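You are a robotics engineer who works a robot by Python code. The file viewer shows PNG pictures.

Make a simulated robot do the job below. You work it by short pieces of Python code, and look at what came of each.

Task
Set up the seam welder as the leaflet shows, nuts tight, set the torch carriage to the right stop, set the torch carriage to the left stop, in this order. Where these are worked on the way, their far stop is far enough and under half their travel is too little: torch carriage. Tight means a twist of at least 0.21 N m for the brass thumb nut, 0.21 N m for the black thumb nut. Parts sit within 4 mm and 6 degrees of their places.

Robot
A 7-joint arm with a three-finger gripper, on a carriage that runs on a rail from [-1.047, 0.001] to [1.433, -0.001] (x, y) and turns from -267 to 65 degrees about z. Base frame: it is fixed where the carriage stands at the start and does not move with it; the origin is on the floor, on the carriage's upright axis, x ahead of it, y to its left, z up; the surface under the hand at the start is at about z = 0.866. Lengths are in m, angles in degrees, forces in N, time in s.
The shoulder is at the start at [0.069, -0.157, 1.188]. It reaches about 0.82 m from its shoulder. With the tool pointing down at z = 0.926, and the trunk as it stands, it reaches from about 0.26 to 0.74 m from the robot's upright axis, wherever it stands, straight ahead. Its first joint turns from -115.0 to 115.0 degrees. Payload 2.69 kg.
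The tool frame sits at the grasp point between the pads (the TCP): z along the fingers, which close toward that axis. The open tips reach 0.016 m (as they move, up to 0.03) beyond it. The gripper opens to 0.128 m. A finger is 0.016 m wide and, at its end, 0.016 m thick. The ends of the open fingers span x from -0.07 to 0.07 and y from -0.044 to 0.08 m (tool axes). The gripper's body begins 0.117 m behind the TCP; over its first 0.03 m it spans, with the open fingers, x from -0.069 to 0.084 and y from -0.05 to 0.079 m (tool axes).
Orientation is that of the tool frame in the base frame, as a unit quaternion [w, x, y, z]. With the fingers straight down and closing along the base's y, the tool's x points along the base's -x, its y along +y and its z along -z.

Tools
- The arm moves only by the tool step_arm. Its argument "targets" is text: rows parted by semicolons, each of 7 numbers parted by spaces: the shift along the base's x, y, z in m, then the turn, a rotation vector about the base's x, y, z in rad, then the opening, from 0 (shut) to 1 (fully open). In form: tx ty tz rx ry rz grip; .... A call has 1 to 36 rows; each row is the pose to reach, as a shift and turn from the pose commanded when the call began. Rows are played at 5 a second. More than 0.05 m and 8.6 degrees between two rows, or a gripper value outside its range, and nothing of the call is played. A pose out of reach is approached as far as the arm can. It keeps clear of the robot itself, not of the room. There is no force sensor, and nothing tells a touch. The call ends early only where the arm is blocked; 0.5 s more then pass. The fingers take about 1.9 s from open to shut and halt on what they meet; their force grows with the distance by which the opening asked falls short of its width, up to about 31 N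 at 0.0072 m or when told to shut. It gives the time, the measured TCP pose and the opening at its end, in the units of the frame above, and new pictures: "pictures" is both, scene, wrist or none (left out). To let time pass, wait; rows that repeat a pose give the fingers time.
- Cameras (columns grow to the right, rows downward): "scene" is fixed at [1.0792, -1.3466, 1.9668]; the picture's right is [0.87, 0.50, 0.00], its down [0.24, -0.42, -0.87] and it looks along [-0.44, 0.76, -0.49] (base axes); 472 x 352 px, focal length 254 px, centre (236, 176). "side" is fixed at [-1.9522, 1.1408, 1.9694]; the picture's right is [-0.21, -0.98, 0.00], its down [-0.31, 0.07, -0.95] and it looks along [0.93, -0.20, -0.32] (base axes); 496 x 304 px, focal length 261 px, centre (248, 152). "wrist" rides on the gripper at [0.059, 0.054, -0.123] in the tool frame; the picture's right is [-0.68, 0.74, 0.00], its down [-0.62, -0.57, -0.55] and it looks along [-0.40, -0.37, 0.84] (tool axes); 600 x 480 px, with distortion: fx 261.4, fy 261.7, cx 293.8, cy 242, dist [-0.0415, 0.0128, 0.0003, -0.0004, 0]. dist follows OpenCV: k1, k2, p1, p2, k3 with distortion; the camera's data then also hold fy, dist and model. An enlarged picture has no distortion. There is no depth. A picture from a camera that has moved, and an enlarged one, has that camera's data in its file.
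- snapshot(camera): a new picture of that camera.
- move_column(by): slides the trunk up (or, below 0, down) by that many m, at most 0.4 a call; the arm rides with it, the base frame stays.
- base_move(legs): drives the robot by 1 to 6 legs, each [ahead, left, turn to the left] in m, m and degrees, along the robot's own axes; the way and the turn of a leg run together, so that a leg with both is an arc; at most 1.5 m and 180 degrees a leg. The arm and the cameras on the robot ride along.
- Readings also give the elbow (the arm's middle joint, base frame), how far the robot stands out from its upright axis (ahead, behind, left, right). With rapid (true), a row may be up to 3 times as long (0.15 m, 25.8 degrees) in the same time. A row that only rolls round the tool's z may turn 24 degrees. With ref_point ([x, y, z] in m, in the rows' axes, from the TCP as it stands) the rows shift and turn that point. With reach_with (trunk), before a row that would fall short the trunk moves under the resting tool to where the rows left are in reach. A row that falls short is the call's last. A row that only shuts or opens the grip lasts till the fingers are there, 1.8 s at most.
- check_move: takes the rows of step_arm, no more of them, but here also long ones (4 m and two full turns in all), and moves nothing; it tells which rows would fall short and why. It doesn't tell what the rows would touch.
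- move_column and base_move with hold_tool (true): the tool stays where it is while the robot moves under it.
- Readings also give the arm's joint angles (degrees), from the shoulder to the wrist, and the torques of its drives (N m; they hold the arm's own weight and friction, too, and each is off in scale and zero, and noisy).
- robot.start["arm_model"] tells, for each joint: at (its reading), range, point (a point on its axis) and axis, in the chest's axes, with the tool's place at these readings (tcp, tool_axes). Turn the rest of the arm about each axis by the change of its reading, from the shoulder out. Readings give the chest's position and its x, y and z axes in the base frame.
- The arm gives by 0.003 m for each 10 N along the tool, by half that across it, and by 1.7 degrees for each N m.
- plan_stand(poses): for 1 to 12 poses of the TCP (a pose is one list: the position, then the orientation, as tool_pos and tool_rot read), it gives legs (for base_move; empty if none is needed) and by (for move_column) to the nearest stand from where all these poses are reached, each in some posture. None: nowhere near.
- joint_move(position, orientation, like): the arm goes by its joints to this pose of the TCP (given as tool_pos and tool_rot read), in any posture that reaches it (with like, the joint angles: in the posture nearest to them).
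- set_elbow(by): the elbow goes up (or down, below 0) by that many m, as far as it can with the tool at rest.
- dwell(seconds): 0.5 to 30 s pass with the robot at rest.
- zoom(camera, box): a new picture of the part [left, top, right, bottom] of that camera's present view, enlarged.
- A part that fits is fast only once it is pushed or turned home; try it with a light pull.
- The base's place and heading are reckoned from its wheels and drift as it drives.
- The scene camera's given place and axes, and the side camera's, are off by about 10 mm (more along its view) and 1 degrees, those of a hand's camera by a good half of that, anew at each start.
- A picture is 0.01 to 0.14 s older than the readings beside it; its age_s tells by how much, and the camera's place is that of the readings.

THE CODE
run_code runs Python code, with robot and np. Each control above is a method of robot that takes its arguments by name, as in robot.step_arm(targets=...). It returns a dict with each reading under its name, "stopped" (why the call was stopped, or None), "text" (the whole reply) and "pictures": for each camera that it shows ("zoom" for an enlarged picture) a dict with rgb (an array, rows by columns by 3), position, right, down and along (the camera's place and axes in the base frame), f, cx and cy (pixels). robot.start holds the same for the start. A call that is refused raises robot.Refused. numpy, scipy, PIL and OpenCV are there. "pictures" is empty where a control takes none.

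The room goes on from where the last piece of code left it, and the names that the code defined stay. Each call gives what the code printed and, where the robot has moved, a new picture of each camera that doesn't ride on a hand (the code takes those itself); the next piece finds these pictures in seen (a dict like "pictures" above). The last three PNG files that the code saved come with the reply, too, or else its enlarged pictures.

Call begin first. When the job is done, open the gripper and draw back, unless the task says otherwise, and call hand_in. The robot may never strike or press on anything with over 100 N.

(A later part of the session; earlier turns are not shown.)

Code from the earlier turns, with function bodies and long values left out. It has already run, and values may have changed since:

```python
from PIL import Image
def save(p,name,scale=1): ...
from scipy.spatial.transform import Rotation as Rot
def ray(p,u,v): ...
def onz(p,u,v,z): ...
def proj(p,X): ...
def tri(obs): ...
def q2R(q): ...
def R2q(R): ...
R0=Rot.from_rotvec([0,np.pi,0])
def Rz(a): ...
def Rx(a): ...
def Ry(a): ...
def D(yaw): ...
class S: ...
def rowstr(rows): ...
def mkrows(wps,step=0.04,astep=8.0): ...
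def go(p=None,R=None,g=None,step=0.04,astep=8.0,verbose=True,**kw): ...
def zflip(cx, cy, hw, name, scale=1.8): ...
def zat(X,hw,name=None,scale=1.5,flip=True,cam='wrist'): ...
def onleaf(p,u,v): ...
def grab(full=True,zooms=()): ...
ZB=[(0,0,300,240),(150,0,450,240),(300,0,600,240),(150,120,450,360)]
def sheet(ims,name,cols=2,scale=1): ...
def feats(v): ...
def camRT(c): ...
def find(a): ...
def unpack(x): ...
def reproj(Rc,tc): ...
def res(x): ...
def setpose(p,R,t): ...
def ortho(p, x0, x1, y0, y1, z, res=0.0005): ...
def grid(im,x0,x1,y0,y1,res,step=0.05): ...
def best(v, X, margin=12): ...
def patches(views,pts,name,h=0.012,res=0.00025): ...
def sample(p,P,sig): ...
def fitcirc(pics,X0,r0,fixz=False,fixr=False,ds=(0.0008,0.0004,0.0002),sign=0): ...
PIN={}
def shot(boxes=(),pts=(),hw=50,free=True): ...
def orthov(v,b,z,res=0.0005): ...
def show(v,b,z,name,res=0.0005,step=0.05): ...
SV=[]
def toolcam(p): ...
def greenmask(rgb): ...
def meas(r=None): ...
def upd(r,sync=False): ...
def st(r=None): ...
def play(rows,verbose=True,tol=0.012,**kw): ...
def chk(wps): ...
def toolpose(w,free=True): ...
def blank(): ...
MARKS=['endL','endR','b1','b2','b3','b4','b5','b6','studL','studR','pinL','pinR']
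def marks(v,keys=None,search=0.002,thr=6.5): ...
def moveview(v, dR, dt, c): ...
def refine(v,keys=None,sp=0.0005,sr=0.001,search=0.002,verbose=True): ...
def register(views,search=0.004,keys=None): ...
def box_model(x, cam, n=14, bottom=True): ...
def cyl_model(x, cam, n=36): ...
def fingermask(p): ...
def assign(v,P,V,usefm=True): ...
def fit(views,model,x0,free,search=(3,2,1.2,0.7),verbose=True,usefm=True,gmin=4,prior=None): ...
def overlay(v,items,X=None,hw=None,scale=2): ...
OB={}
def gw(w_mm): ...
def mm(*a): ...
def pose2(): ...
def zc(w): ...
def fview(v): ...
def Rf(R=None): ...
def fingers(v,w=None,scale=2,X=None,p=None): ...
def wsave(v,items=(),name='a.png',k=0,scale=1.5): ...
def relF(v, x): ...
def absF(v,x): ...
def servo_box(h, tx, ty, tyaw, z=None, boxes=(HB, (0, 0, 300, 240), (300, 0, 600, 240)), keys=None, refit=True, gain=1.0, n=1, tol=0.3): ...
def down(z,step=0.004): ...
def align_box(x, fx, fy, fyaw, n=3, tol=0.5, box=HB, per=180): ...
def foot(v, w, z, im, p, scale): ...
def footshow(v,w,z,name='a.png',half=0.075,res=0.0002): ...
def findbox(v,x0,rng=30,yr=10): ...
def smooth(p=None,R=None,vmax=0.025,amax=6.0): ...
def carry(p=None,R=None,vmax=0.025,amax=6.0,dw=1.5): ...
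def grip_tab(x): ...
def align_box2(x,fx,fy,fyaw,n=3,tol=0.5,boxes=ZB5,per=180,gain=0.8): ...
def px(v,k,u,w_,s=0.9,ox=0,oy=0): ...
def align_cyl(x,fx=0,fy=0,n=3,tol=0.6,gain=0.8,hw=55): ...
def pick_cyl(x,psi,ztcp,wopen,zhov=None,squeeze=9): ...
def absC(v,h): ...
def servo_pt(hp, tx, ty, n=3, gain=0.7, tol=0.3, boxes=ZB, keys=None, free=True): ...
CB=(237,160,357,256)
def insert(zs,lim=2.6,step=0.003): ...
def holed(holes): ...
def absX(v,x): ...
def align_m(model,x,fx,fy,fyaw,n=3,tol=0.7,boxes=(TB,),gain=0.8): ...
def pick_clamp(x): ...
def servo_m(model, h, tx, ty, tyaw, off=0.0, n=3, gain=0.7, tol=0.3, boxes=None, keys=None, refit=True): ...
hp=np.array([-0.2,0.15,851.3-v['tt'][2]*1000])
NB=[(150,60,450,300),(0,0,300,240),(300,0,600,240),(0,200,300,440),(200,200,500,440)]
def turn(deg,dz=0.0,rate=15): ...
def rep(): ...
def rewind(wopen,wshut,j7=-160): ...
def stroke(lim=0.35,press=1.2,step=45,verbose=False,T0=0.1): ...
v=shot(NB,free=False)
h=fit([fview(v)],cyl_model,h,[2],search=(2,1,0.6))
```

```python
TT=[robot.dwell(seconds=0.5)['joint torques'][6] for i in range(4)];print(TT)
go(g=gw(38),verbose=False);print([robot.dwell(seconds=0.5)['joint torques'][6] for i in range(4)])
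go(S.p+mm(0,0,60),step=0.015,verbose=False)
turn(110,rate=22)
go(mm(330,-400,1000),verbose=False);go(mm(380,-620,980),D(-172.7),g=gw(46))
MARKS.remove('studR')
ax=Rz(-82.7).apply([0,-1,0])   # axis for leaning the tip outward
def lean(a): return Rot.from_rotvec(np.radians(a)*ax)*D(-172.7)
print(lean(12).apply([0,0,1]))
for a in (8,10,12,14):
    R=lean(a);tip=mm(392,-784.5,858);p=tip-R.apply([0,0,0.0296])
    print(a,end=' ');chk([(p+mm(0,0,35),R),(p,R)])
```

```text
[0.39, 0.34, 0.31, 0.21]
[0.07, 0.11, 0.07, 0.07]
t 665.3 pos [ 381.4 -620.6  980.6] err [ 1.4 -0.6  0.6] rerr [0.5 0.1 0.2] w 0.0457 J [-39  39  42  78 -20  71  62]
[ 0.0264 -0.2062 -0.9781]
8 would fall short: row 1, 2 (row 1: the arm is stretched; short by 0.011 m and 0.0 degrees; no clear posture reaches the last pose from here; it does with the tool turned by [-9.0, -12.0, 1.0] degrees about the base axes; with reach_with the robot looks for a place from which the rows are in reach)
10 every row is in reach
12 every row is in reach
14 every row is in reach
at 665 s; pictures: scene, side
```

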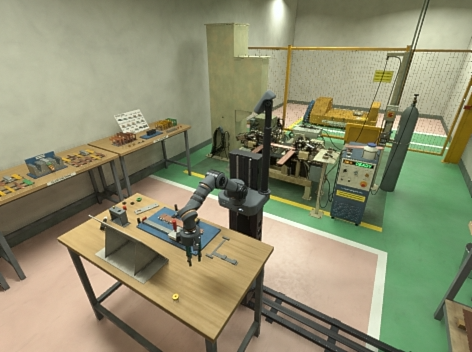

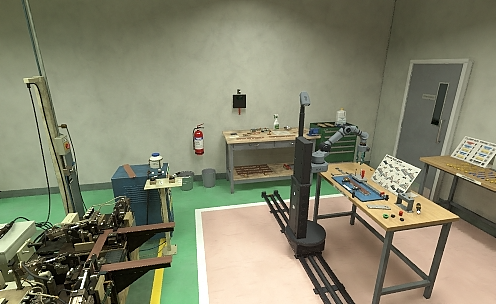

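```python
R=lean(11);tip=mm(392,-784.5,858);p=tip-R.apply([0,0,0.0296])
go(p+mm(0,40,60),R,verbose=False);go(p+mm(0,0,24),step=0.015)
x=OB['n1'].copy();x[2:6]=[866.3,15.2,10.5,4.6]
v=shot(pts=[x[:3]/1000],hw=55);x=fit([v],cyl_model,x,[0,1],search=(4,3,2,1,0.6));im1=wsave(v,[(cyl_model,x)],None,scale=1)
tipnow=v['tt']+v['Rt'].apply([0,0,0.0296]);d=mm(x[0],x[1]-0.8,0)-tipnow;d[2]=0;print(d*1000)
go(S.p+d,verbose=False);down(p[2]*1000+4);down(p[2]*1000)
go(g=gw(35),verbose=False);go(g=gw(25))
v=shot([CB]);sheet([im1,wsave(v,[],None,scale=1)],'a.png')
```

```text
t 668.2 pos [ 391.6 -779.8  912. ] err [ 0.3 -0.9  0.9] rerr [ 0.2 -0.2  0.1] w 0.0457 J [-18  13  72  32 -21  76  65]
[ 391.69 -783.84  866.3    15.2    10.5     4.6     0.      0.  ] n 102 med 0.19
[-0.7446 -0.2523  0.    ]
cmd z 891.1 tcp [ 390.9 -777.4  892. ] dz 0.9 tq [-19.75, -5.13] w 0.0457
cmd z 887.1 tcp [ 391.5 -778.7  888.7] dz 1.7 tq [-19.3, -5.44] w 0.0457
t 672.0 pos [ 391.2 -779.3  888.7] err [ 0.6 -0.1  1.6] rerr [ 0.1 -0.3  0.1] w 0.0297 J [-19  15  74  34 -19  72  66]
at 672 s; pictures: scene, side, a.png
```

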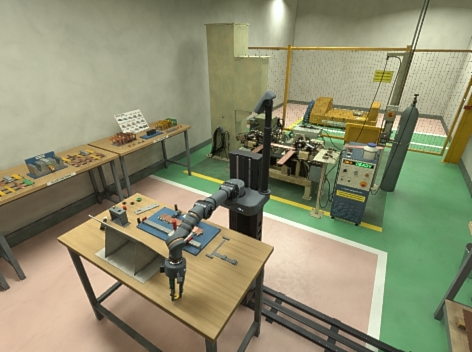

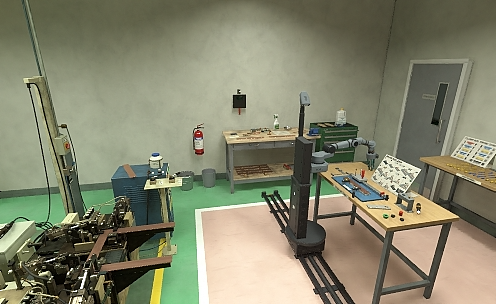

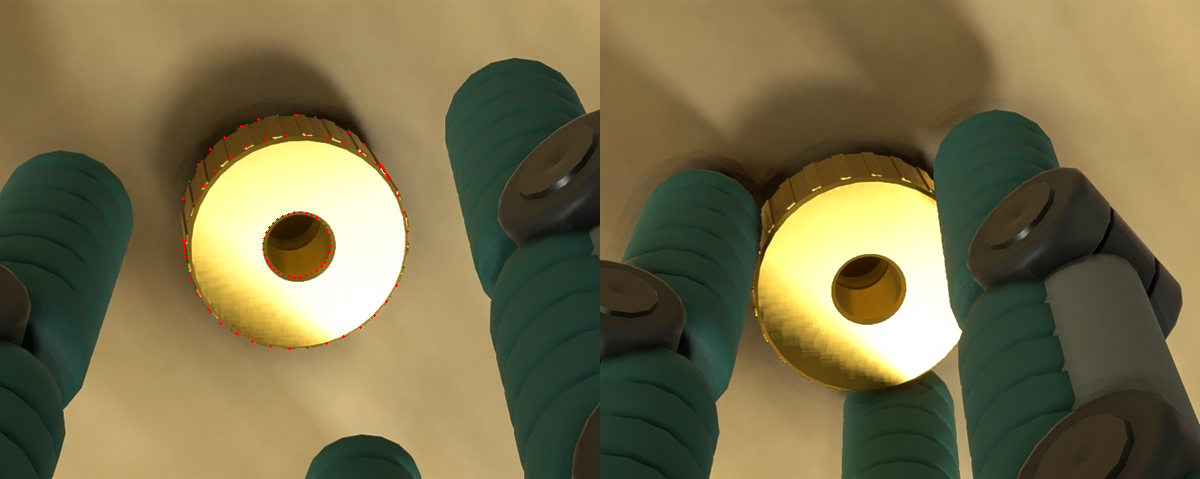

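```python
z0=S.p[2]
carry(S.p+mm(0,0,6),vmax=0.004);carry(S.p+mm(-12,130,0),vmax=0.015);carry(np.r_[S.p[:2],z0+0.0008],vmax=0.003)
go(g=gw(34),verbose=False);go(g=gw(46),verbose=False);go(S.p+mm(0,0,30),step=0.01,verbose=False)
x[:2]+=[-12,130]
go(mm(x[0],x[1],925),D(-172.7),verbose=False);turn(110,rate=22)
v,h=pick_cyl(x,-62.7,887.0,46)
hp=np.array([-0.1,0.15,851.3-v['tt'][2]*1000]);print(hp)
carry(np.r_[S.p[:2],0.96]);v=shot([CB]);h=fit([fview(v)],cyl_model,h,[0,1],search=(2,1,0.6));im1=wsave(fview(v),[(cyl_model,h)],None,scale=1)
carry(mm(340,-380,985),vmax=0.03);carry(mm(-42,-304,985),vmax=0.03);carry(mm(-42,-304.6,950),D(-30));st()
v=servo_pt(hp,*(PIN['studR'][:2]*1000),boxes=NB,gain=0.6)
sheet([im1,v['Z'][0]['rgb']],'a.png')
```

```text
part [ 380.2  -653.78] d [-0.93  0.06]
part [ 380.24 -654.55] d [ 0.62 -0.22]
part [ 380.59 -653.83] d [-0.54  0.25]
cmd z 887.0 tcp [ 380.7 -653.3  887.4] dz 0.4 tq [-17.28, -3.81] w 0.0457
t 686.7 pos [ 381.2 -652.5  887.4] err [1.8 1.5 0.4] rerr [-0.1  0.1 -0.1] w 0.0292 J [-25  22  54  78 -15  55 -40]
[ -0.15   0.24 -21.34  15.2   10.5    4.6    0.     0.  ] n 63 med 0.08
[ -0.1      0.15   -36.3416]
[ -0.16   0.13 -21.34  15.2   10.5    4.6    0.     0.  ] n 63 med 0.10
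t 698.2 pos [ -41.2 -304.9  950.9] err [ 0.8 -0.3  0.9] rerr [-0.  -0.1 -0.2] w 0.0288 J [  -2   77   31  110  -12   46 -148]
 refine n 5 dt [ 0.86 -0.48  0.07] dr [ 0.   -0.01 -0.02] rms 0.025
pt [ -39.99 -305.41  914.74] d [-1.59  0.82] tilt [-0.14  0.05]
pt [ -41.24 -305.05  914.21] d [-0.34  0.45] tilt [-0.14  0.04]
pt [ -41.27 -305.1   914.32] d [-0.31  0.5 ] tilt [-0.11  0.04]
at 699 s; pictures: scene, side, a.png
```

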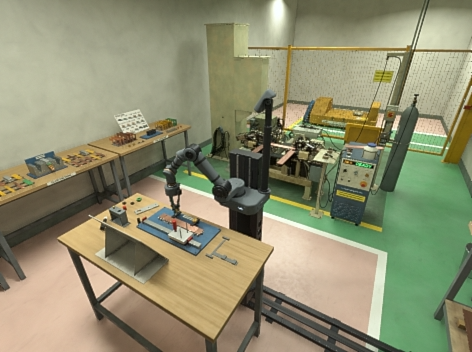

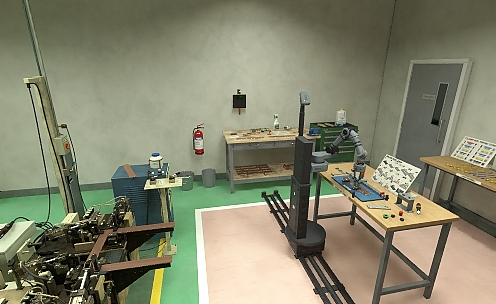

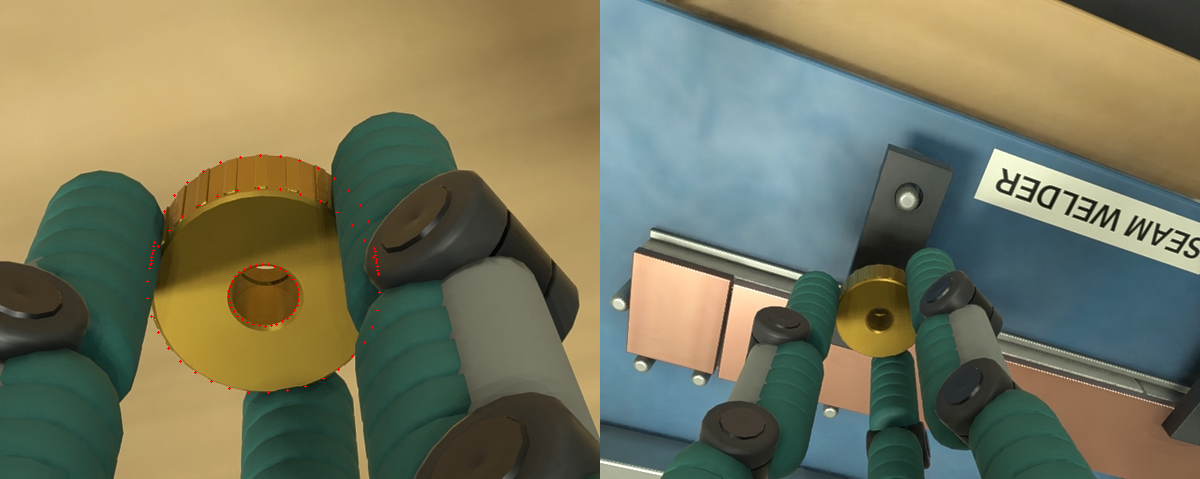

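```python
ok,z=insert([946,944.5,943,941.5,940,938,936,934],lim=2.3)
assert z<940
go(np.r_[S.p[:2],(z-2)/1000],verbose=False)
done,z=stroke()
go(np.r_[S.p[:2],(z+2.5)/1000],verbose=False);zz,_,_=rep()
assert zz<z+1.5
go(np.r_[S.p[:2],(z-0.3)/1000],verbose=False)
for i in range(7):
    go(g=gw(37),verbose=False)
    go(np.r_[S.p[:2],max(0.9322,S.p[2]-0.0012)],verbose=False)
    rewind(37,21)
    done,z=stroke(step=20 if i>=2 else 45)
    if done: break
rep()
v=shot(NB,free=False);refine(v);h=fit([fview(v)],cyl_model,h,[2],search=(2,1,0.6));print('nut top',absC(v,h[:3]));wsave(v,[],scale=1)
```

```text
z 946.0 xy [ -43.  -303.7] dz 0.7 tq -13.61 w 0.0288
  z 944.5 xy [ -42.9 -303.7] dz 0.5 tq -13.41 w 0.0288
  z 943.0 xy [ -43.1 -304.2] dz 0.2 tq -13.28 w 0.0288
  z 941.5 xy [ -42.9 -304.3] dz 0.7 tq -13.5 w 0.0288
  z 940.0 xy [ -42.1 -303.9] dz 0.5 tq -13.57 w 0.0288
  z 938.0 xy [ -42.5 -304.2] dz 1.0 tq -12.54 w 0.0288
  z 936.0 xy [ -42.5 -304.2] dz 3.0 tq -10.68 w 0.0288
z [938.3 938.3 938.4 938.4 937.8 937.8 937.4] mean 938.05 cmd 937.0 T [0.11, 0.1, 0.12, 0.12, 0.15, 0.13, 0.13] w 0.0288
J7 164 tcp [ -42.1 -304.6  937.4] dz -2.7 rerr [-0.1 -0.1 -0.2] T7 0.07 T3 -17.56 w 0.0288
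z [937.1 937.4 935.6 935.4 935.1 935.  935.2] mean 935.80 cmd 936.0 T [0.16, 0.16, 0.16, 0.16, 0.11, 0.1, 0.18] w 0.0292
z [935.4 935.  935.2 934.8 934.5 934.7 935.1] mean 934.96 cmd 934.8 T [0.08, 0.13, 0.12, 0.12, 0.1, 0.13, 0.16] w 0.0291
z [933.3 933.6 933.7 933.8 933.4 933.6 933.8 933.2 934.  934.  933.3 933.1 933.3 933.2 932.9 933.7] mean 933.50 cmd 933.6 T [0.15, 0.15, 0.13, 0.12, 0.12, 0.08, 0.16, 0.15, 0.14, 0.15, 0.13, 0.18, 0.13, 0.18, 0.14, 0.15] w 0.0287
torque [933.  933.1 932.9 932.2 932.7 932.4 932.4 932.9 932.5 932.5 932.3 932.2 932.2] [0.16, 0.12, 0.13, 0.12, 0.12, 0.11, 0.13, 0.16, 0.19, 0.3, 0.38, 0.42, 0.47] e 0.46 J7 100.4
J7 100 tcp [ -41.8 -304.7  932.2] dz -0.3 rerr [ 0.1 -0.1  0.5] T7 0.47 T3 -14.59 w 0.0295
 refine n 4 dt [ 0.74  0.25 -0.  ] dr [0.01 0.09 0.21] rms 0.062
[ -0.16   0.13 -20.37  15.2   10.5    4.6    0.     0.  ] n 55 med 0.07
nut top [ -41.2251 -304.5672  911.7952]
at 771 s; pictures: scene, side, a.png
```

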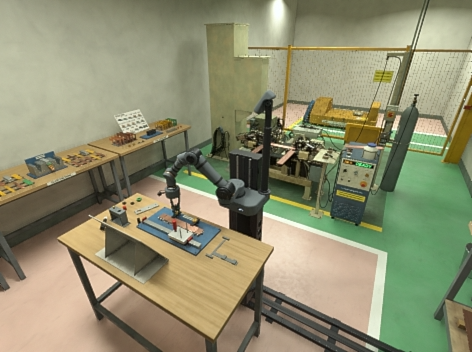

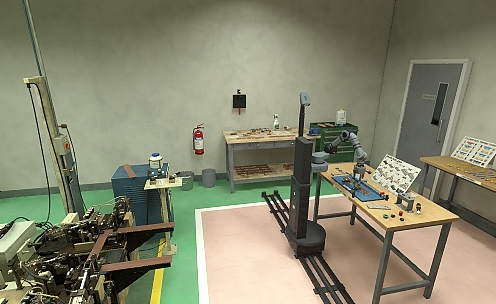

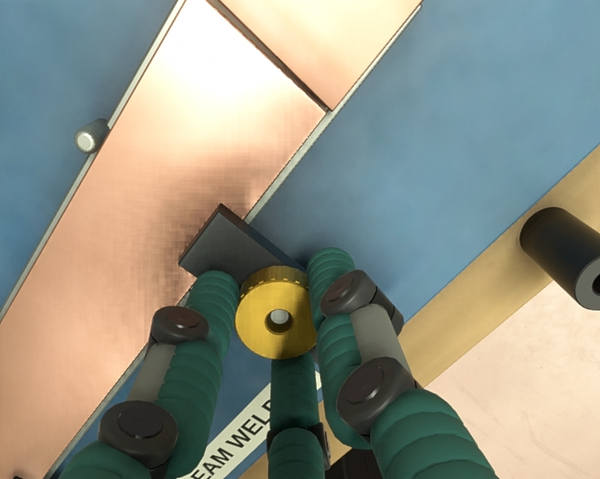

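```python
for i in range(2): turn(-15);rep()
go(g=gw(38),verbose=False);rep()
go(S.p+mm(0,0,60),step=0.015,verbose=False)
turn(130,rate=22)
go(mm(-30,-330,1060),g=1.0)
u=shot(ZB);refine(u);Image.fromarray(u['W']['rgb']).resize((900,720),Image.LANCZOS).save('a.png')
z=robot.zoom(camera='side',box=[290,130,390,210])['pictures']['zoom'];save(z,'b.png',2)
print(S.last['trunk travel left (down, up)'],S.last['chest position'],(S.R*R0.inv()).as_euler('ZYX',degrees=True))
```

```text
J7 115 tcp [ -41.5 -304.4  932.3] dz -0.1 rerr [0.1 0.  0.5] T7 0.55 T3 -15.04 w 0.0295
J7 130 tcp [ -42.5 -303.8  932. ] dz -0.4 rerr [ 0.  -0.1  0.7] T7 0.59 T3 -15.15 w 0.0295
J7 130 tcp [ -42.3 -303.2  933.1] dz 0.7 rerr [-0.  -0.2 -0.2] T7 0.15 T3 -14.26 w 0.0378
t 777.2 pos [ -28.8 -330.7 1058.9] err [ 1.2 -0.7 -1.1] rerr [0.1 0.1 0.1] w 0.1278 J [ -2  73  19  98 -21  74  -2]
 refine n 6 dt [-0.03 -0.01  1.06] dr [ 0.   -0.01 -0.  ] rms 0.032
[-0.771, 0.219] [0.2979, 0.0005, 1.1535] [-179.6    0.     0. ]
at 777 s; pictures: scene, side, a.png, b.png
```

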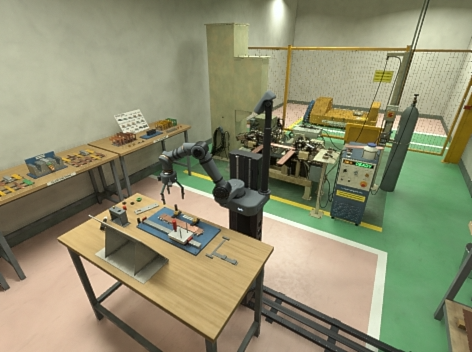

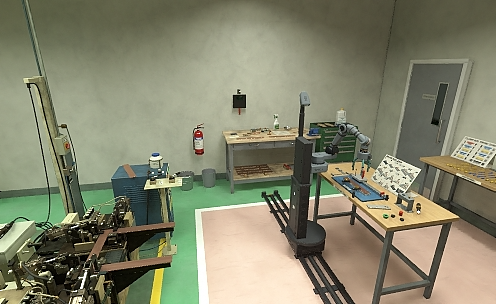

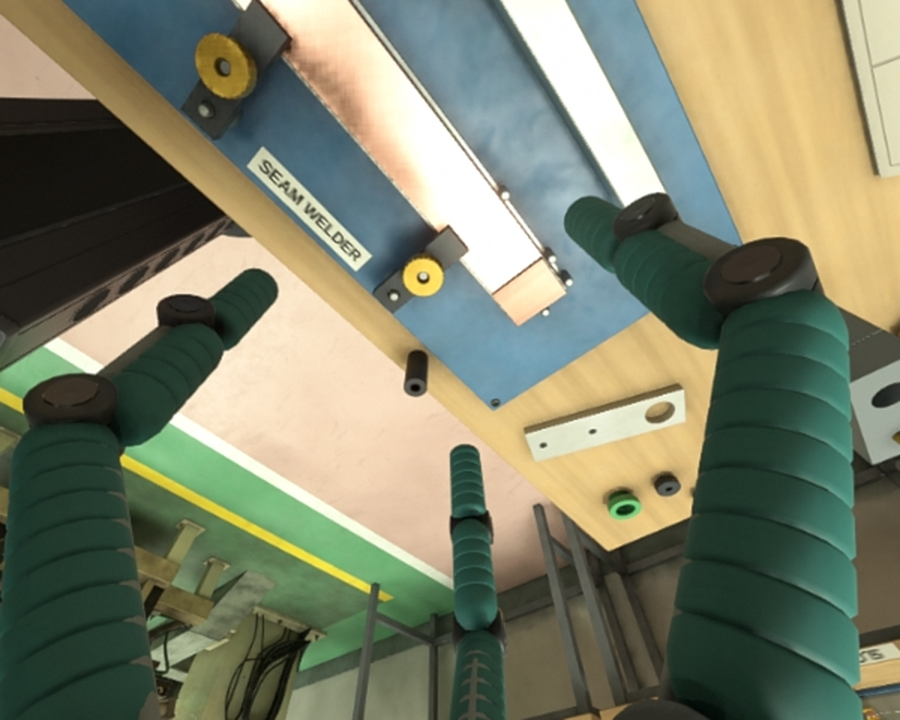

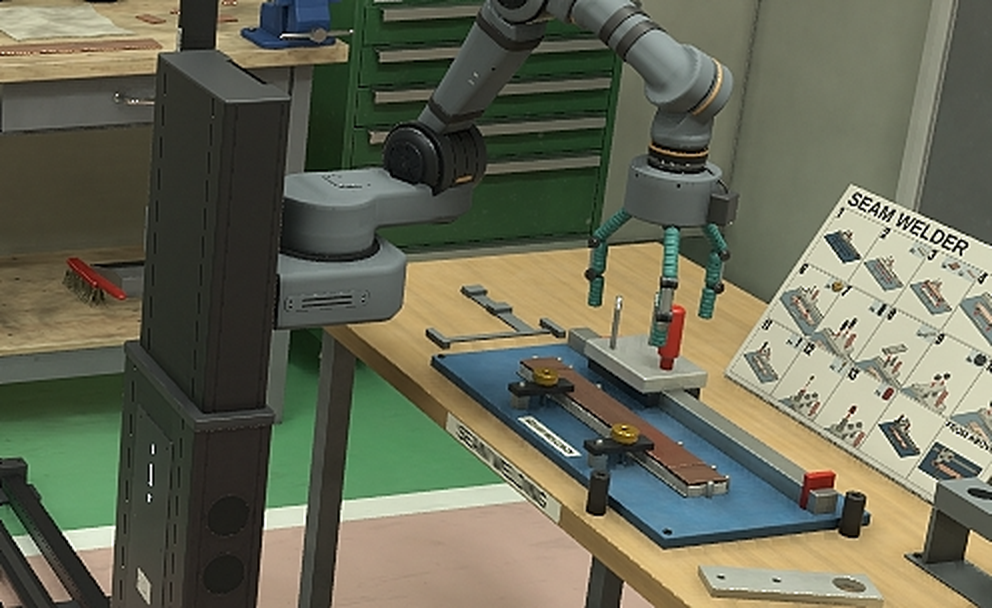

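```python
WV=[]
for p,R,pts in [(mm(-90,-280,1040),D(-180),[mm(-119,-222,900)]),(mm(-130,-260,1040),D(-270),[mm(-119,-222,900)]),(mm(120,-380,1100),D(-250),[mm(173,-430,970),mm(173,-487,970)]),(mm(200,-400,1100),D(-137),[mm(173,-430,970),mm(173,-487,970)]),(mm(160,-380,1100),D(-47),[mm(173,-430,970),mm(173,-487,970)]),(mm(130,-430,1100),D(10),[mm(173,-430,970),mm(173,-487,970)])]:
    if p[0]>0 and S.p[0]<0: go(mm(-100,-300,1100),verbose=False)
    go(p,R,verbose=False);u=shot(ZB,pts=pts,hw=55);refine(u);WV.append(u)
def stud_model(x,cam):
    P,T,V=cyl_model(np.r_[x[:3],x[3],1,0,0,0],cam);P2,T2,V2=cyl_model(np.r_[x[0],x[1],x[2]-x[6],x[4],x[5],0,0,0],cam)
    return np.r_[P[:36],P2[108:]],np.r_[T[:36],T2[108:]],np.r_[V[:36],V2[108:]]
for k in ('cF','cB'):
    OB[k]=fit(WV[2:],stud_model,np.r_[PIN[k][:3]*1000,3,4,60,12],[0,1,2,3,4],search=(1.5,1,0.5))
OB['handle']=fit(WV[2:],cyl_model,[103,-459.4,990,12,50,0,0,0],[0,1,3],search=(4,2,1))
OB['bs1']=fit(WV[:2]+SV[3:4],cyl_model,[-118,-222,901.5,11,50,4.8,0,0],[0,1,2],search=(5,3,2,1,0.6))
sheet([wsave(WV[3],[(stud_model,OB['cF']),(stud_model,OB['cB']),(cyl_model,OB['handle'])],None,1,1.1),wsave(WV[0],[(cyl_model,OB['bs1'])],None,4,1.1)],'a.png')
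```

```text
refine n 4 dt [-0.03 -0.22  0.18] dr [-0.01 -0.   -0.02] rms 0.023
 refine n 5 dt [ 0.8  -0.63  0.62] dr [-0.02 -0.02 -0.01] rms 0.039
 refine n 9 dt [ 1.05 -0.48  0.55] dr [-0.03  0.04  0.02] rms 0.041
 refine n 8 dt [-0.17  0.34  0.03] dr [ 0.01 -0.06  0.03] rms 0.074
 refine n 10 dt [0.77 0.27 0.18] dr [ 0.04 -0.15  0.05] rms 0.041
 refine n 5 dt [ 0.62  0.17 -0.05] dr [ 0.   -0.03  0.01] rms 0.025
[ 173.22 -429.44  990.08    2.99    3.74   60.     12.  ] n 208 med 0.04
[ 173.2  -487.43  989.97    3.      3.72   60.     12.  ] n 208 med 0.07
[ 101.27 -459.51  990.     13.04   50.      0.      0.      0.  ] n 166 med 0.19
[-119.09 -223.02  901.44   11.     50.      4.8     0.      0.  ] n 309 med 0.20
at 792 s; pictures: scene, side, a.png
```

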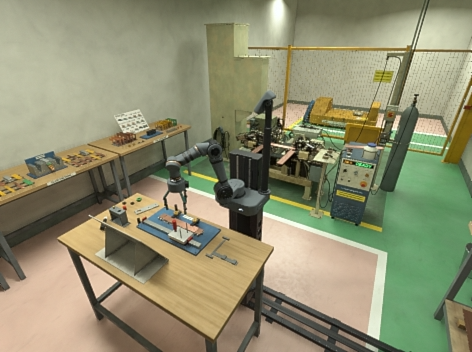

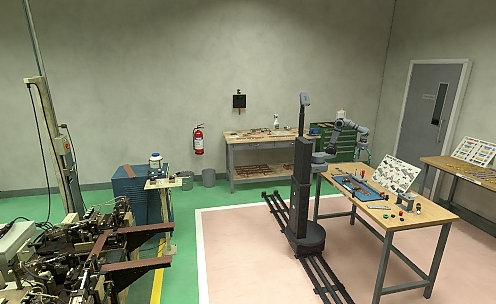

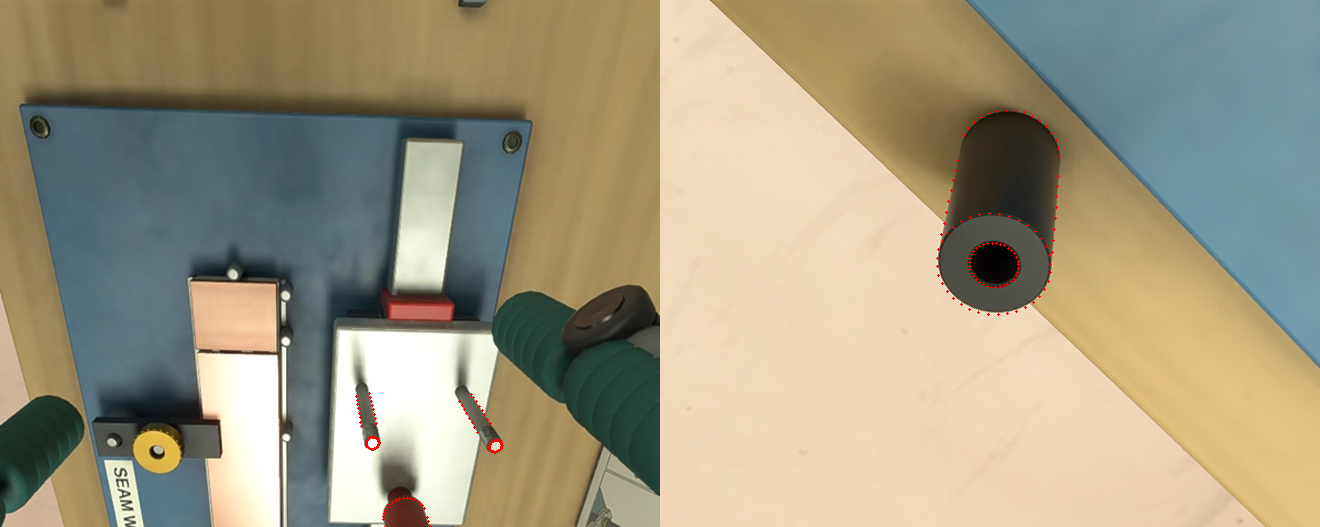

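```python
for k in ('cF','cB'): PIN[k]=np.r_[OB[k][:2],990.0,3.0]/1000
go(mm(60,-330,1080),D(-120),verbose=False)
go(mm(-119,-225,1020),D(-150),g=gw(40),verbose=False)
x=OB['bs1'].copy();x[3]=10.9
v,h=pick_cyl(x,-150,903,38)
hp=np.array([0,0,851.4-v['tt'][2]*1000])
carry(np.r_[S.p[:2],0.99]);v=shot([(230,150,370,262)]);h=fit([fview(v)],cyl_model,h,[0,1],search=(2,1,0.6));h2=fit([fview(v)],cyl_model,h,[0,1,6,7],search=(1,0.6));im1=wsave(fview(v),[(cyl_model,h)],None,scale=1)
carry(mm(-60,-300,1085));carry(mm(173,-487,1085),D(-137),vmax=0.03);carry(mm(172.5,-487.5,1070));st()
v=servo_pt(hp,*(PIN['cB'][:2]*1000),boxes=NB,gain=0.6)
sheet([im1,wsave(v,[(stud_model,OB['cB']),(stud_model,OB['cF'])],None,scale=1)],'a.png')
```

```text
part [-118.83 -221.85] d [-0.8   0.52]
part [-118.59 -222.68] d [0.6  0.21]
part [-118.1  -223.14] d [-0.23 -0.33]
cmd z 903.0 tcp [-118.7 -222.5  903.5] dz 0.5 tq [-15.13, -3.63] w 0.0381
t 802.7 pos [-119.2 -223.3  902.7] err [ 0.1 -0.9 -0.3] rerr [-0.1  0.1  0.1] w 0.021 J [  9  79  42 100 -11  44 -41]
[-0.78  1.21 -2.12 10.9  50.    4.8   0.    0.  ] n 62 med 0.09
[-0.78  1.24 -2.12 10.9  50.    4.8   0.    0.  ] n 60 med 0.11
[-0.86  1.27 -2.12 10.9  50.    4.8  -0.87 -0.49] n 60 med 0.08
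t 810.7 pos [ 173.8 -487.6 1070.2] err [ 1.3 -0.1  0.2] rerr [-0.3 -0.1 -0.1] w 0.021 J [-22  54  15 102 -20  74  -6]
 refine n 6 dt [ 0.55 -0.59  0.09] dr [ 0.    0.02 -0.03] rms 0.045
pt [ 174.35 -487.57 1018.17] d [-1.15  0.14] tilt [-0.09  0.34]
pt [ 172.83 -486.9  1018.45] d [ 0.37 -0.53] tilt [ 0.22 -0.02]
pt [ 172.85 -486.84 1018.48] d [ 0.34 -0.59] tilt [ 0.23 -0.02]
at 812 s; pictures: scene, side, a.png
```

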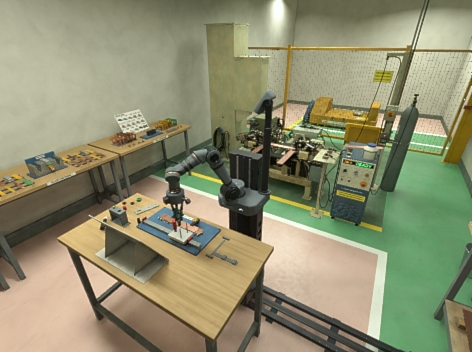

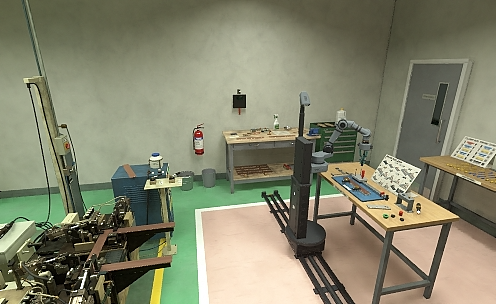

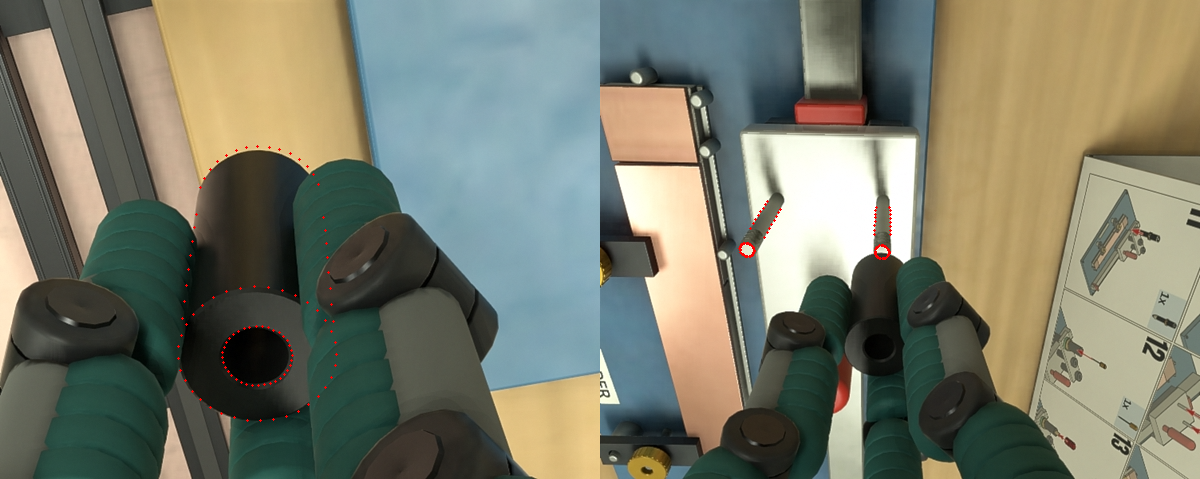

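```python
down(1046)
v=servo_pt(hp,*(PIN['cB'][:2]*1000),boxes=NB,gain=0.6,n=2)
ok,z=insert([1043,1040,1037,1034,1030,1025,1018,1010,1000,990,980,972,968,965,963])
v=shot([CB],free=False);wsave(v,[],scale=1)
```

```text
cmd z 1046.0 tcp [ 172.8 -487.4 1047.1] dz 1.1 tq [-11.79, -4.25] w 0.021
 refine n 7 dt [ 0.25  0.41 -0.24] dr [ 0.18 -0.04 -0.03] rms 0.204
pt [ 172.73 -487.08  994.49] d [ 0.47 -0.35] tilt [ 0.22 -0.09]
pt [ 173.72 -487.48  994.61] d [-0.52  0.05] tilt [ 0.25 -0.07]
  z 1043.0 xy [ 173.5 -487.8] dz 0.7 tq -11.94 w 0.021
  z 1040.0 xy [ 173.1 -488.5] dz 0.4 tq -12.08 w 0.021
  z 1037.0 xy [ 173.2 -488.3] dz 0.2 tq -12.25 w 0.021
  z 1034.0 xy [ 172.6 -487.5] dz 0.0 tq -11.8 w 0.021
  z 1030.0 xy [ 173.  -488.5] dz 1.0 tq -11.97 w 0.021
  z 1025.0 xy [ 172.8 -488.3] dz 0.8 tq -12.11 w 0.021
  z 1018.0 xy [ 173.4 -487.4] dz 0.1 tq -12.3 w 0.021
  z 1010.0 xy [ 172.3 -488.3] dz -0.0 tq -12.42 w 0.021
  z 1000.0 xy [ 172.9 -488.4] dz -0.4 tq -12.79 w 0.021
  z 990.0 xy [ 173.4 -487.7] dz 1.4 tq -12.25 w 0.021
  z 980.0 xy [ 173.4 -487.3] dz 1.2 tq -12.75 w 0.021
  z 972.0 xy [ 174.  -486.9] dz -0.1 tq -13.2 w 0.021
  z 968.0 xy [ 172.3 -486.8] dz 1.5 tq -12.5 w 0.021
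  z 965.0 xy [ 172.8 -486.7] dz 3.4 tq -10.13 w 0.021
at 825 s; pictures: scene, side, a.png
```

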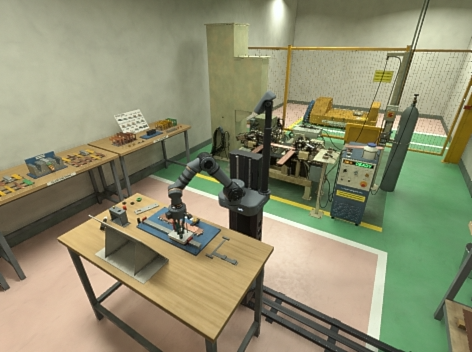

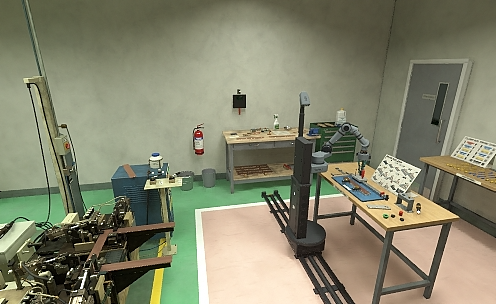

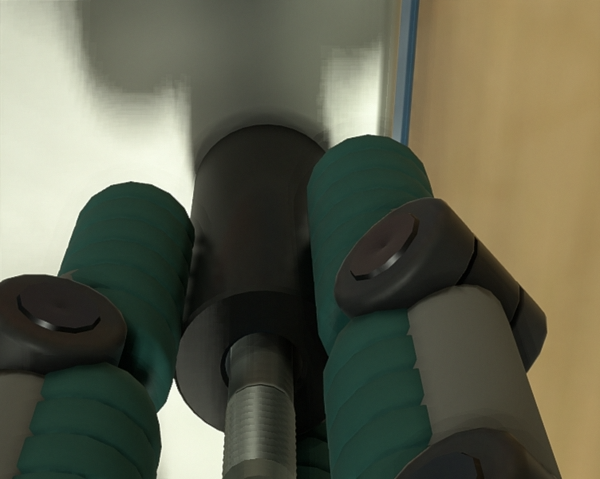

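```python
go(np.r_[S.p[:2],0.968],verbose=False);go(g=gw(32),verbose=False);go(np.r_[S.p[:2],1.09],step=0.02,verbose=False)
go(mm(270,-380,1130),g=1.0,verbose=False)
r=robot.move_column(by=0.03);upd(r,True)
r=robot.base_move(legs=[[0,-0.40,0]]);upd(r,True);print(r['stopped'],r['robot x, y, heading'],r['chest position']);st()
S.R=D(-137) if False else S.R
MARKS[:]=['endL','endR','b1','b2','b3','b4','b5','b6','pinL','pinR']
RV=[]
for p,R in [([-0.05,-0.36,1.08],D(-137)),([0.10,-0.36,1.10],D(-180)),([0.12,-0.34,1.10],D(-90)),([0.08,-0.33,1.10],D(-47)),([-0.05,-0.36,1.08],D(-10)),([-0.10,-0.36,1.06],D(-60))]:
    go(p,R,verbose=False);RV.append(shot(ZB))
register(RV,search=0.005)
for v in RV: refine(v)
blank()
```

```text
None [-0.1054, 0.0013, -90.9] [-0.1043, -0.001, 1.184]
t 833.1 pos [-132.8 -380.6 1160.3] err [0. 0. 0.] rerr [0. 0. 0.] w 0.1281 J [-34  63 -10 116 -26  87  -9]
n 45 yaw 0.027997409943933415 dt [ 0.2991 -0.07  ] rms 0.7733951069681914
 refine n 5 dt [-0.5  -0.24  0.13] dr [-0.03  0.03 -0.08] rms 0.033
 refine n 10 dt [0.09 1.32 0.97] dr [ 0.03  0.08 -0.11] rms 0.036
 refine n 9 dt [-0.25 -0.21 -0.44] dr [ 0.   -0.06 -0.03] rms 0.054
 refine n 7 dt [-0.35  0.1   0.2 ] dr [ 0.01 -0.03 -0.09] rms 0.033
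 refine n 6 dt [ 0.36 -0.03  0.26] dr [-0.01 -0.01 -0.02] rms 0.031
 refine n 8 dt [ 0.67 -0.69 -0.26] dr [-0.02 -0.04 -0.04] rms 0.05
at 844 s; pictures: scene, side, a.png
```

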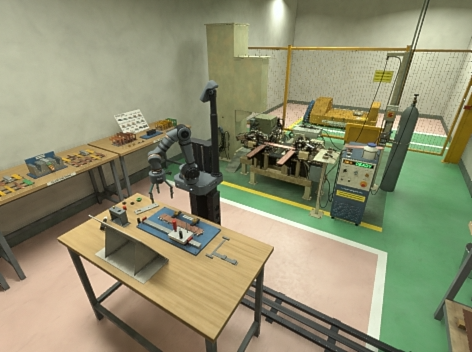

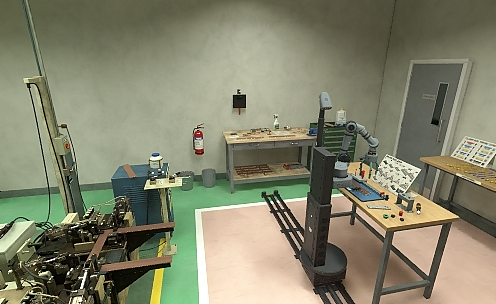

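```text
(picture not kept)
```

```python
LV=[]
for p,R in [(mm(-260,-400,1060),D(-47)),(mm(-300,-350,1020),D(-137)),(mm(-420,-340,1020),D(-137)),(mm(-440,-330,1020),D(-47)),(mm(-440,-400,1040),D(-227)),(mm(-390,-540,1070),D(-227)),(mm(-390,-590,1070),D(-137)),(mm(-430,-560,1070),D(-47))]:
    go(p,R,verbose=False);LV.append(shot(ZB+[(60,120,300,312)]))
sheet([LV[i]['W']['rgb'] for i in (3,5,6,7)],'a.png',scale=1.15)
```

```text
STOPPED time: 856.1
tool_pos: [-0.4391, -0.3623, 1.0293]
tool_rot: [-0.002, -0.323, 0.946, 0.001]
gripper_width: 0.1281
joint angles: [101.2, -74.3, 29.6, 97.5, -17.1, 61.8, -172.1]
joint torques: [0.0, 1.64, -14.02, -4.3, 0.13, -0.06, 0.04]
elbow: [-0.3395, -0.1825, 1.4226]
out of reach, approached as far as the arm can: row 12 (row 12: joint 7 at its end (1 is at the shoulder); short by 0.004 m and 9.0 degrees)
joints allow a turn about the tool's z of: [340.0, 0.0]
trunk travel left (down, up): [-0.805, 0.185]
robot x, y, heading: [-0.1057, 0.0013, -90.9]
stands out: [0.452, 0.219, 1.75, 1.154]
chest position: [-0.1057, 0.001, 1.1895]
chest axes: [[-0.0161, -0.9999, 0.0003], [0.9999, -0.0161, 0.0001], [-0.0001, 0.0003, 1.0]]
t 856.1 pos [-439.2 -362.  1029.3] err [  0.8  38.  -10.7] rerr [ -0.2   0.2 -95.3] w 0.1281 J [ 101  -74   30   98  -17   62 -172]
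Traceback (most recent call last):
  File "code93", line 4, in <module>
    go(p,R,verbose=False);LV.append(shot(ZB+[(60,120,300,312)]))
    ~~^^^^^^^^^^^^^^^^^^^
  File "code3", line 46, in go
    return play(mkrows([(p,R,g)],step,astep),verbose,**kw)
  File "code23", line 19, in play
    print('STOPPED',r['text']); st(r); upd(r,True); raise RuntimeError('stopped')
                                                    ^^^^^^^^^^^^^^^^^^^^^^^^^^^^^
RuntimeError: stopped
at 856 s; pictures: scene, side, 2086_zoom.png, 2087_zoom.png, 2088_zoom.png
```

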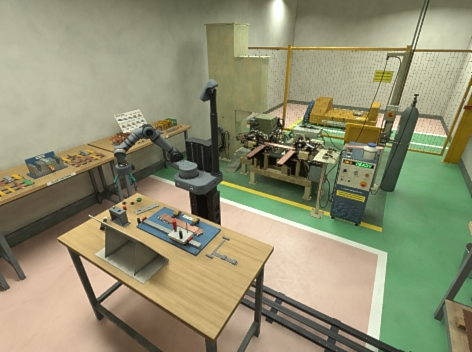

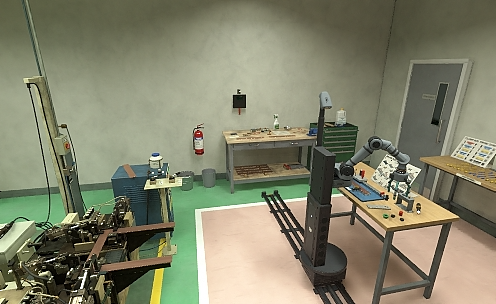

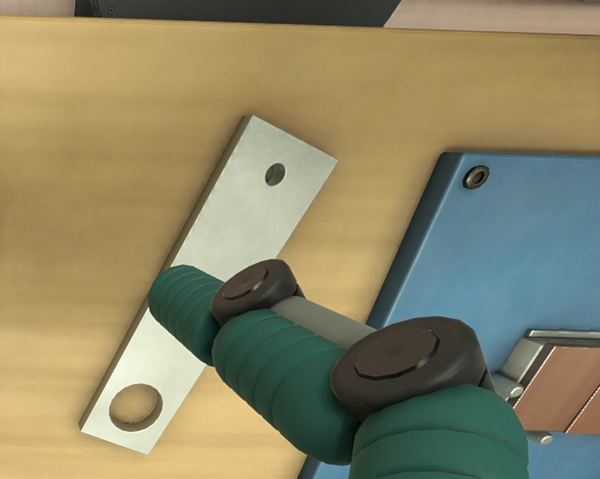

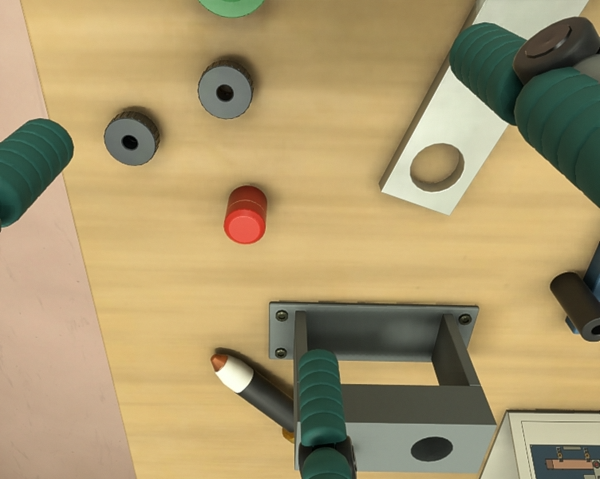

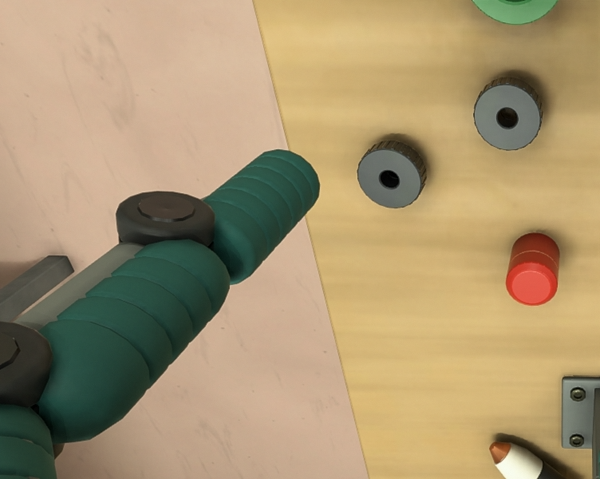

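```python
def psi_now(): return (S.R*R0.inv()).as_euler('ZYX',degrees=True)[0]
def yawto(psi,p=None,slow=False):
    d=(psi-psi_now()+180)%360-180;j=S.last['joint angles'][6]
    d=min([d,d-360,d+360],key=lambda a:abs(j-a))
    p0=S.p.copy();p1=p0 if p is None else np.array(p);ps0=psi_now();n=int(np.ceil(abs(d)/120)) or 1
    for i in range(1,n+1):
        if slow: carry(p0+(p1-p0)*i/n,D(ps0+d*i/n))
        else: go(p0+(p1-p0)*i/n,D(ps0+d*i/n),verbose=False)
go(mm(-400,-380,1080),D(-47),verbose=False)
I=S.offR.inv()
r=robot.joint_move(position=list(I.apply(mm(-380,-400,1090)-S.off)),orientation=R2q(I*D(-100)),like=[10,40,20,95,-20,70,-60]);upd(r,True);st()
for p,ps in [(mm(-440,-400,1040),-227),(mm(-390,-540,1070),-227),(mm(-390,-590,1070),-137),(mm(-430,-560,1070),-47)]:
    yawto(ps,p);st();LV.append(shot(ZB+[(60,120,300,312)]))
sheet([LV[i]['W']['rgb'] for i in (4,5,6,7)],'a.png',scale=1.15)
```

```text
t 862.5 pos [-381.2 -401.  1089.7] err [0. 0. 0.] rerr [0. 0. 0.] w 0.1281 J [  8  44  12 109 -19  69 -62]
t 866.7 pos [-439.1 -399.1 1041.3] err [0.9 0.9 1.3] rerr [-0.  -0.1 -0. ] w 0.1281 J [  0  60  28  97 -18  65  58]
t 868.0 pos [-388.5 -538.7 1069.7] err [ 1.5  1.3 -0.3] rerr [ 0.6  0.1 -0.1] w 0.1281 J [  0  40  36  74 -24  83  73]
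t 870.7 pos [-389.1 -589.7 1070.1] err [0.9 0.3 0.1] rerr [0.2 0.3 0.1] w 0.1281 J [ 15  16  41  65 -26  88 -11]
t 873.4 pos [-429.  -558.3 1069.8] err [ 1.   1.7 -0.2] rerr [-0.2 -0.1  0.1] w 0.1281 J [  31    2   38   71  -24   84 -101]
at 873 s; pictures: scene, side, a.png
```

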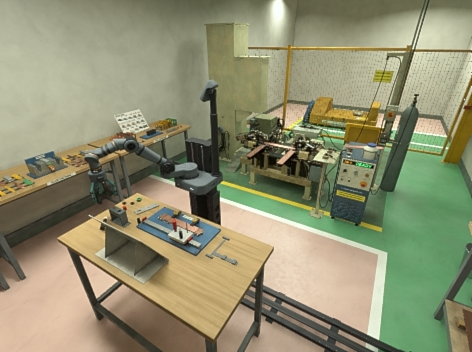

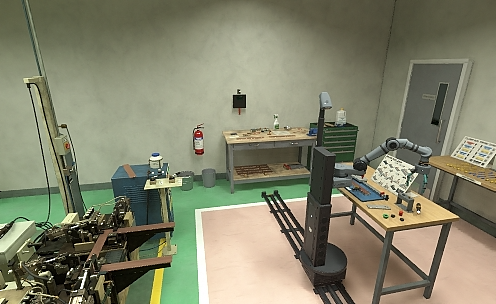

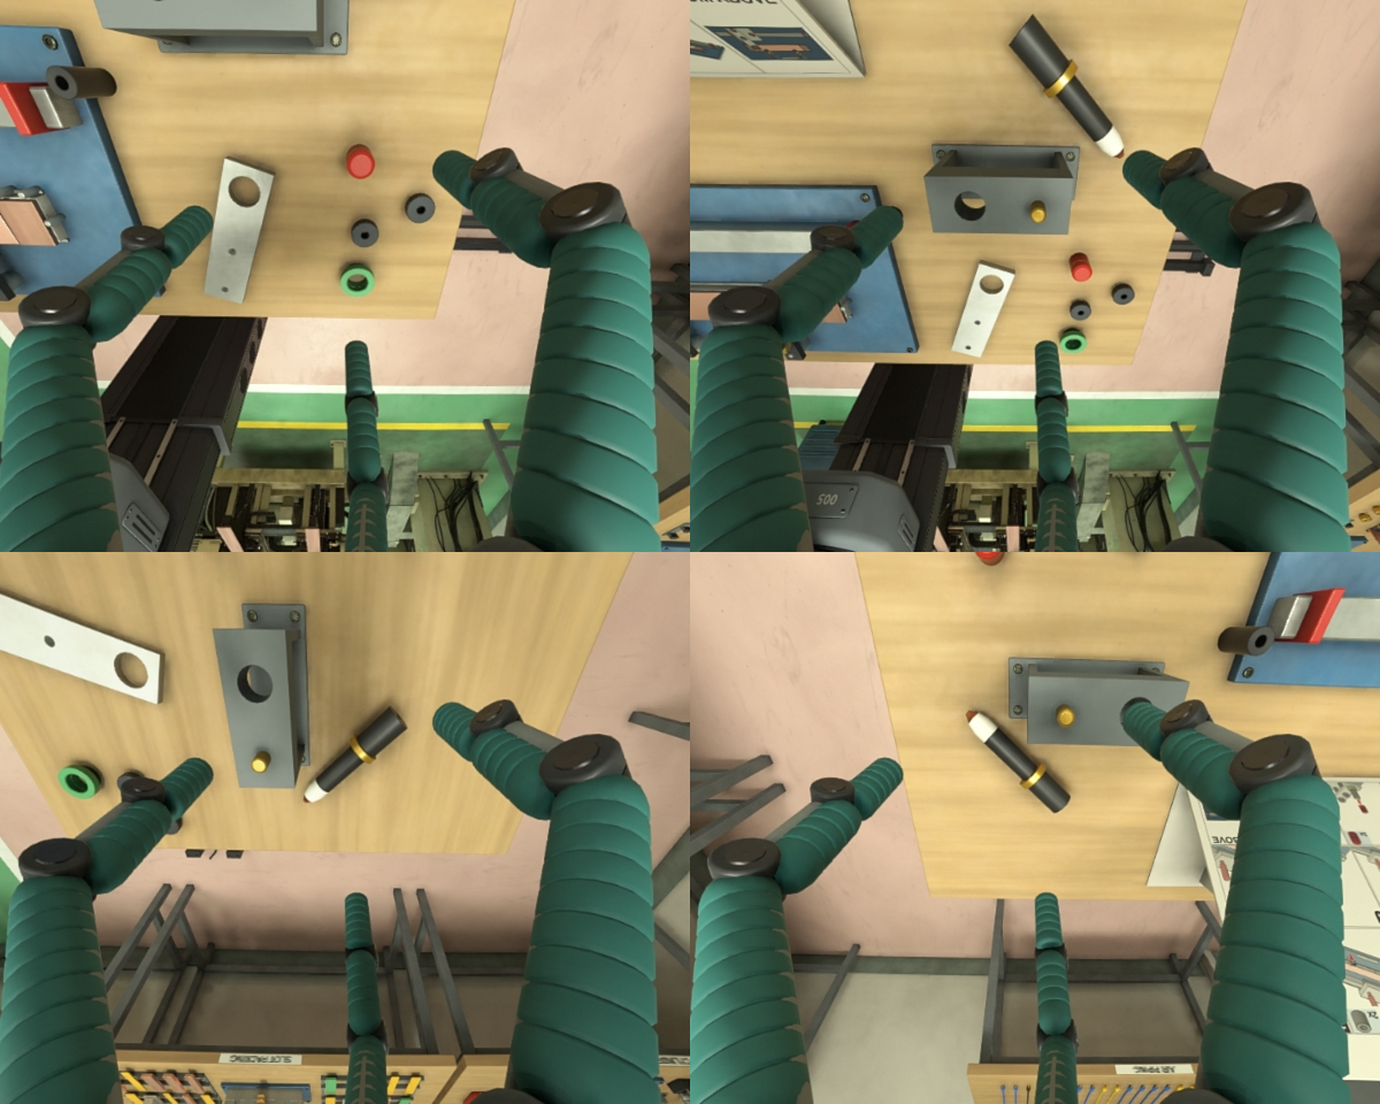

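```python
def q(i,u,w_):
    k={4:(0,0),5:(690,0),6:(0,552),7:(690,552)}[i];return (LV[i]['W'],(u-k[0])/1.15,(w_-k[1])/1.15)
T_=dict(bush=[q(4,357,282),q(5,1073,342),q(6,77,782)],nutA=[q(4,364,235),q(5,1080,311)],nutB=[q(4,420,209),q(5,1123,295)],cap=[q(4,361,166),q(5,1082,271)],
 elec=[q(5,1039,215),q(6,259,765),q(7,1067,717)],hole=[q(5,970,206),q(6,254,684)],tip=[q(5,1123,156),q(6,304,802),q(7,968,712)],collar=[q(5,1061,77),q(6,362,750),q(7,1035,778)],back=[q(5,1021,29),q(6,398,716),q(7,1063,804)],big=[q(4,244,190),q(5,991,284),q(6,130,669)])
for k,o in T_.items(): X,e=tri(o);T_[k]=X*1000;print(k,np.round(X*1000,1),e)
for k,r_,H,rh in [('bush',20.5,8,12.5),('nutA',15.2,10.5,4.6),('nutB',15.2,10.5,4.6),('cap',12,34,0),('elec',6,20,0)]:
    x_=fit(LV,cyl_model,np.r_[T_[k],r_,H,rh,0,0],[0,1,2],search=(4,3,2),verbose=False,usefm=False)
    print(k,end=' ');OB[k]=fit(LV,cyl_model,x_,[0,1,2,3,4]+([5] if rh else []),search=(2,1.2,0.7),usefm=False)
arm_model=holed([(9,12),(10,12),(11,13)])
print('arm');x_=fit(LV,arm_model,[-324,-324,863.5,-109,175,50,12,0,0,-73,-15,60,4.8,16],[0,1,3,4,5,9,10,11,13],search=(5,3,2));OB['arm']=fit(LV,arm_model,x_,[0,1,2,3,4,5,6,9,10,11,12,13],search=(1.5,1,0.7))
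print('bs2');OB['bs2']=fit(LV,cyl_model,[-230,-478,899.5,10.9,48,4.8,0,0],[0,1,2],search=(5,3,2,1))
print('stand');OB['stand']=fit(LV,box_model,[T_['hole'][0]-22,T_['hole'][1],T_['hole'][2],0,120,50,25,0,0],[0,1,2,4,5],search=(6,4,2,1))
its=[(cyl_model,OB[k]) for k in ['bush','nutA','nutB','cap','elec','bs2']]+[(arm_model,OB['arm']),(box_model,OB['stand'])]
sheet([wsave(LV[4],its,None,3,1.15),wsave(LV[6],its,None,1,1.15)],'a.png')
```

```text
bush [-467.9 -271.5  863.7] [0.0004, 0.0014, 0.0017]
nutA [-472.5 -333.3  858.7] [0.0001, 0.0001]
nutB [-529.5 -366.8  862.3] [0.0003, 0.0003]
cap [-463.6 -412.1  871.9] [0.0004, 0.0004]
elec [-399.  -528.8  970.9] [0.0011, 0.0004, 0.0007]
hole [-342.  -527.5  951. ] [0.0003, 0.0003]
tip [-491.5 -551.5  862.1] [0.0017, 0.001, 0.0013]
collar [-417.9 -620.3  875.5] [0.0026, 0.0019, 0.0016]
back [-381.6 -655.   872.8] [0.002, 0.0013, 0.0012]
big [-343.6 -381.7  861.1] [0.0016, 0.0004, 0.0019]
bush [-466.73 -275.67  871.53   20.76    9.06   12.53    0.      0.  ] n 601 med 0.28
nutA [-472.31 -336.64  866.43   15.25    9.9     4.75    0.      0.  ] n 571 med 0.26
nutB [-529.13 -367.4   866.94   15.08   11.16    4.35    0.      0.  ] n 553 med 0.33
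cap [-461.97 -415.09  881.48   12.82   30.54    0.      0.      0.  ] n 418 med 0.23
elec [-399.65 -529.46  972.21    5.77   17.7     0.      0.      0.  ] n 284 med 0.25
arm
[-324.38 -323.89  863.5  -109.2   175.53   48.86   12.      0.      0.    -71.88  -13.79   60.76    4.8    16.38] n 791 med 0.50
[-324.51 -323.53  861.85 -109.19  175.84   49.32   11.5     0.      0.    -72.04  -13.91   61.04    4.4    16.45] n 736 med 0.19
bs2
[-227.78 -477.16  899.6    10.9    48.      4.8     0.      0.  ] n 516 med 0.37
stand
[-367.14 -529.01  955.36    0.    119.61   49.74   25.      0.      0.  ] n 348 med 0.18
at 873 s; pictures: a.png
```

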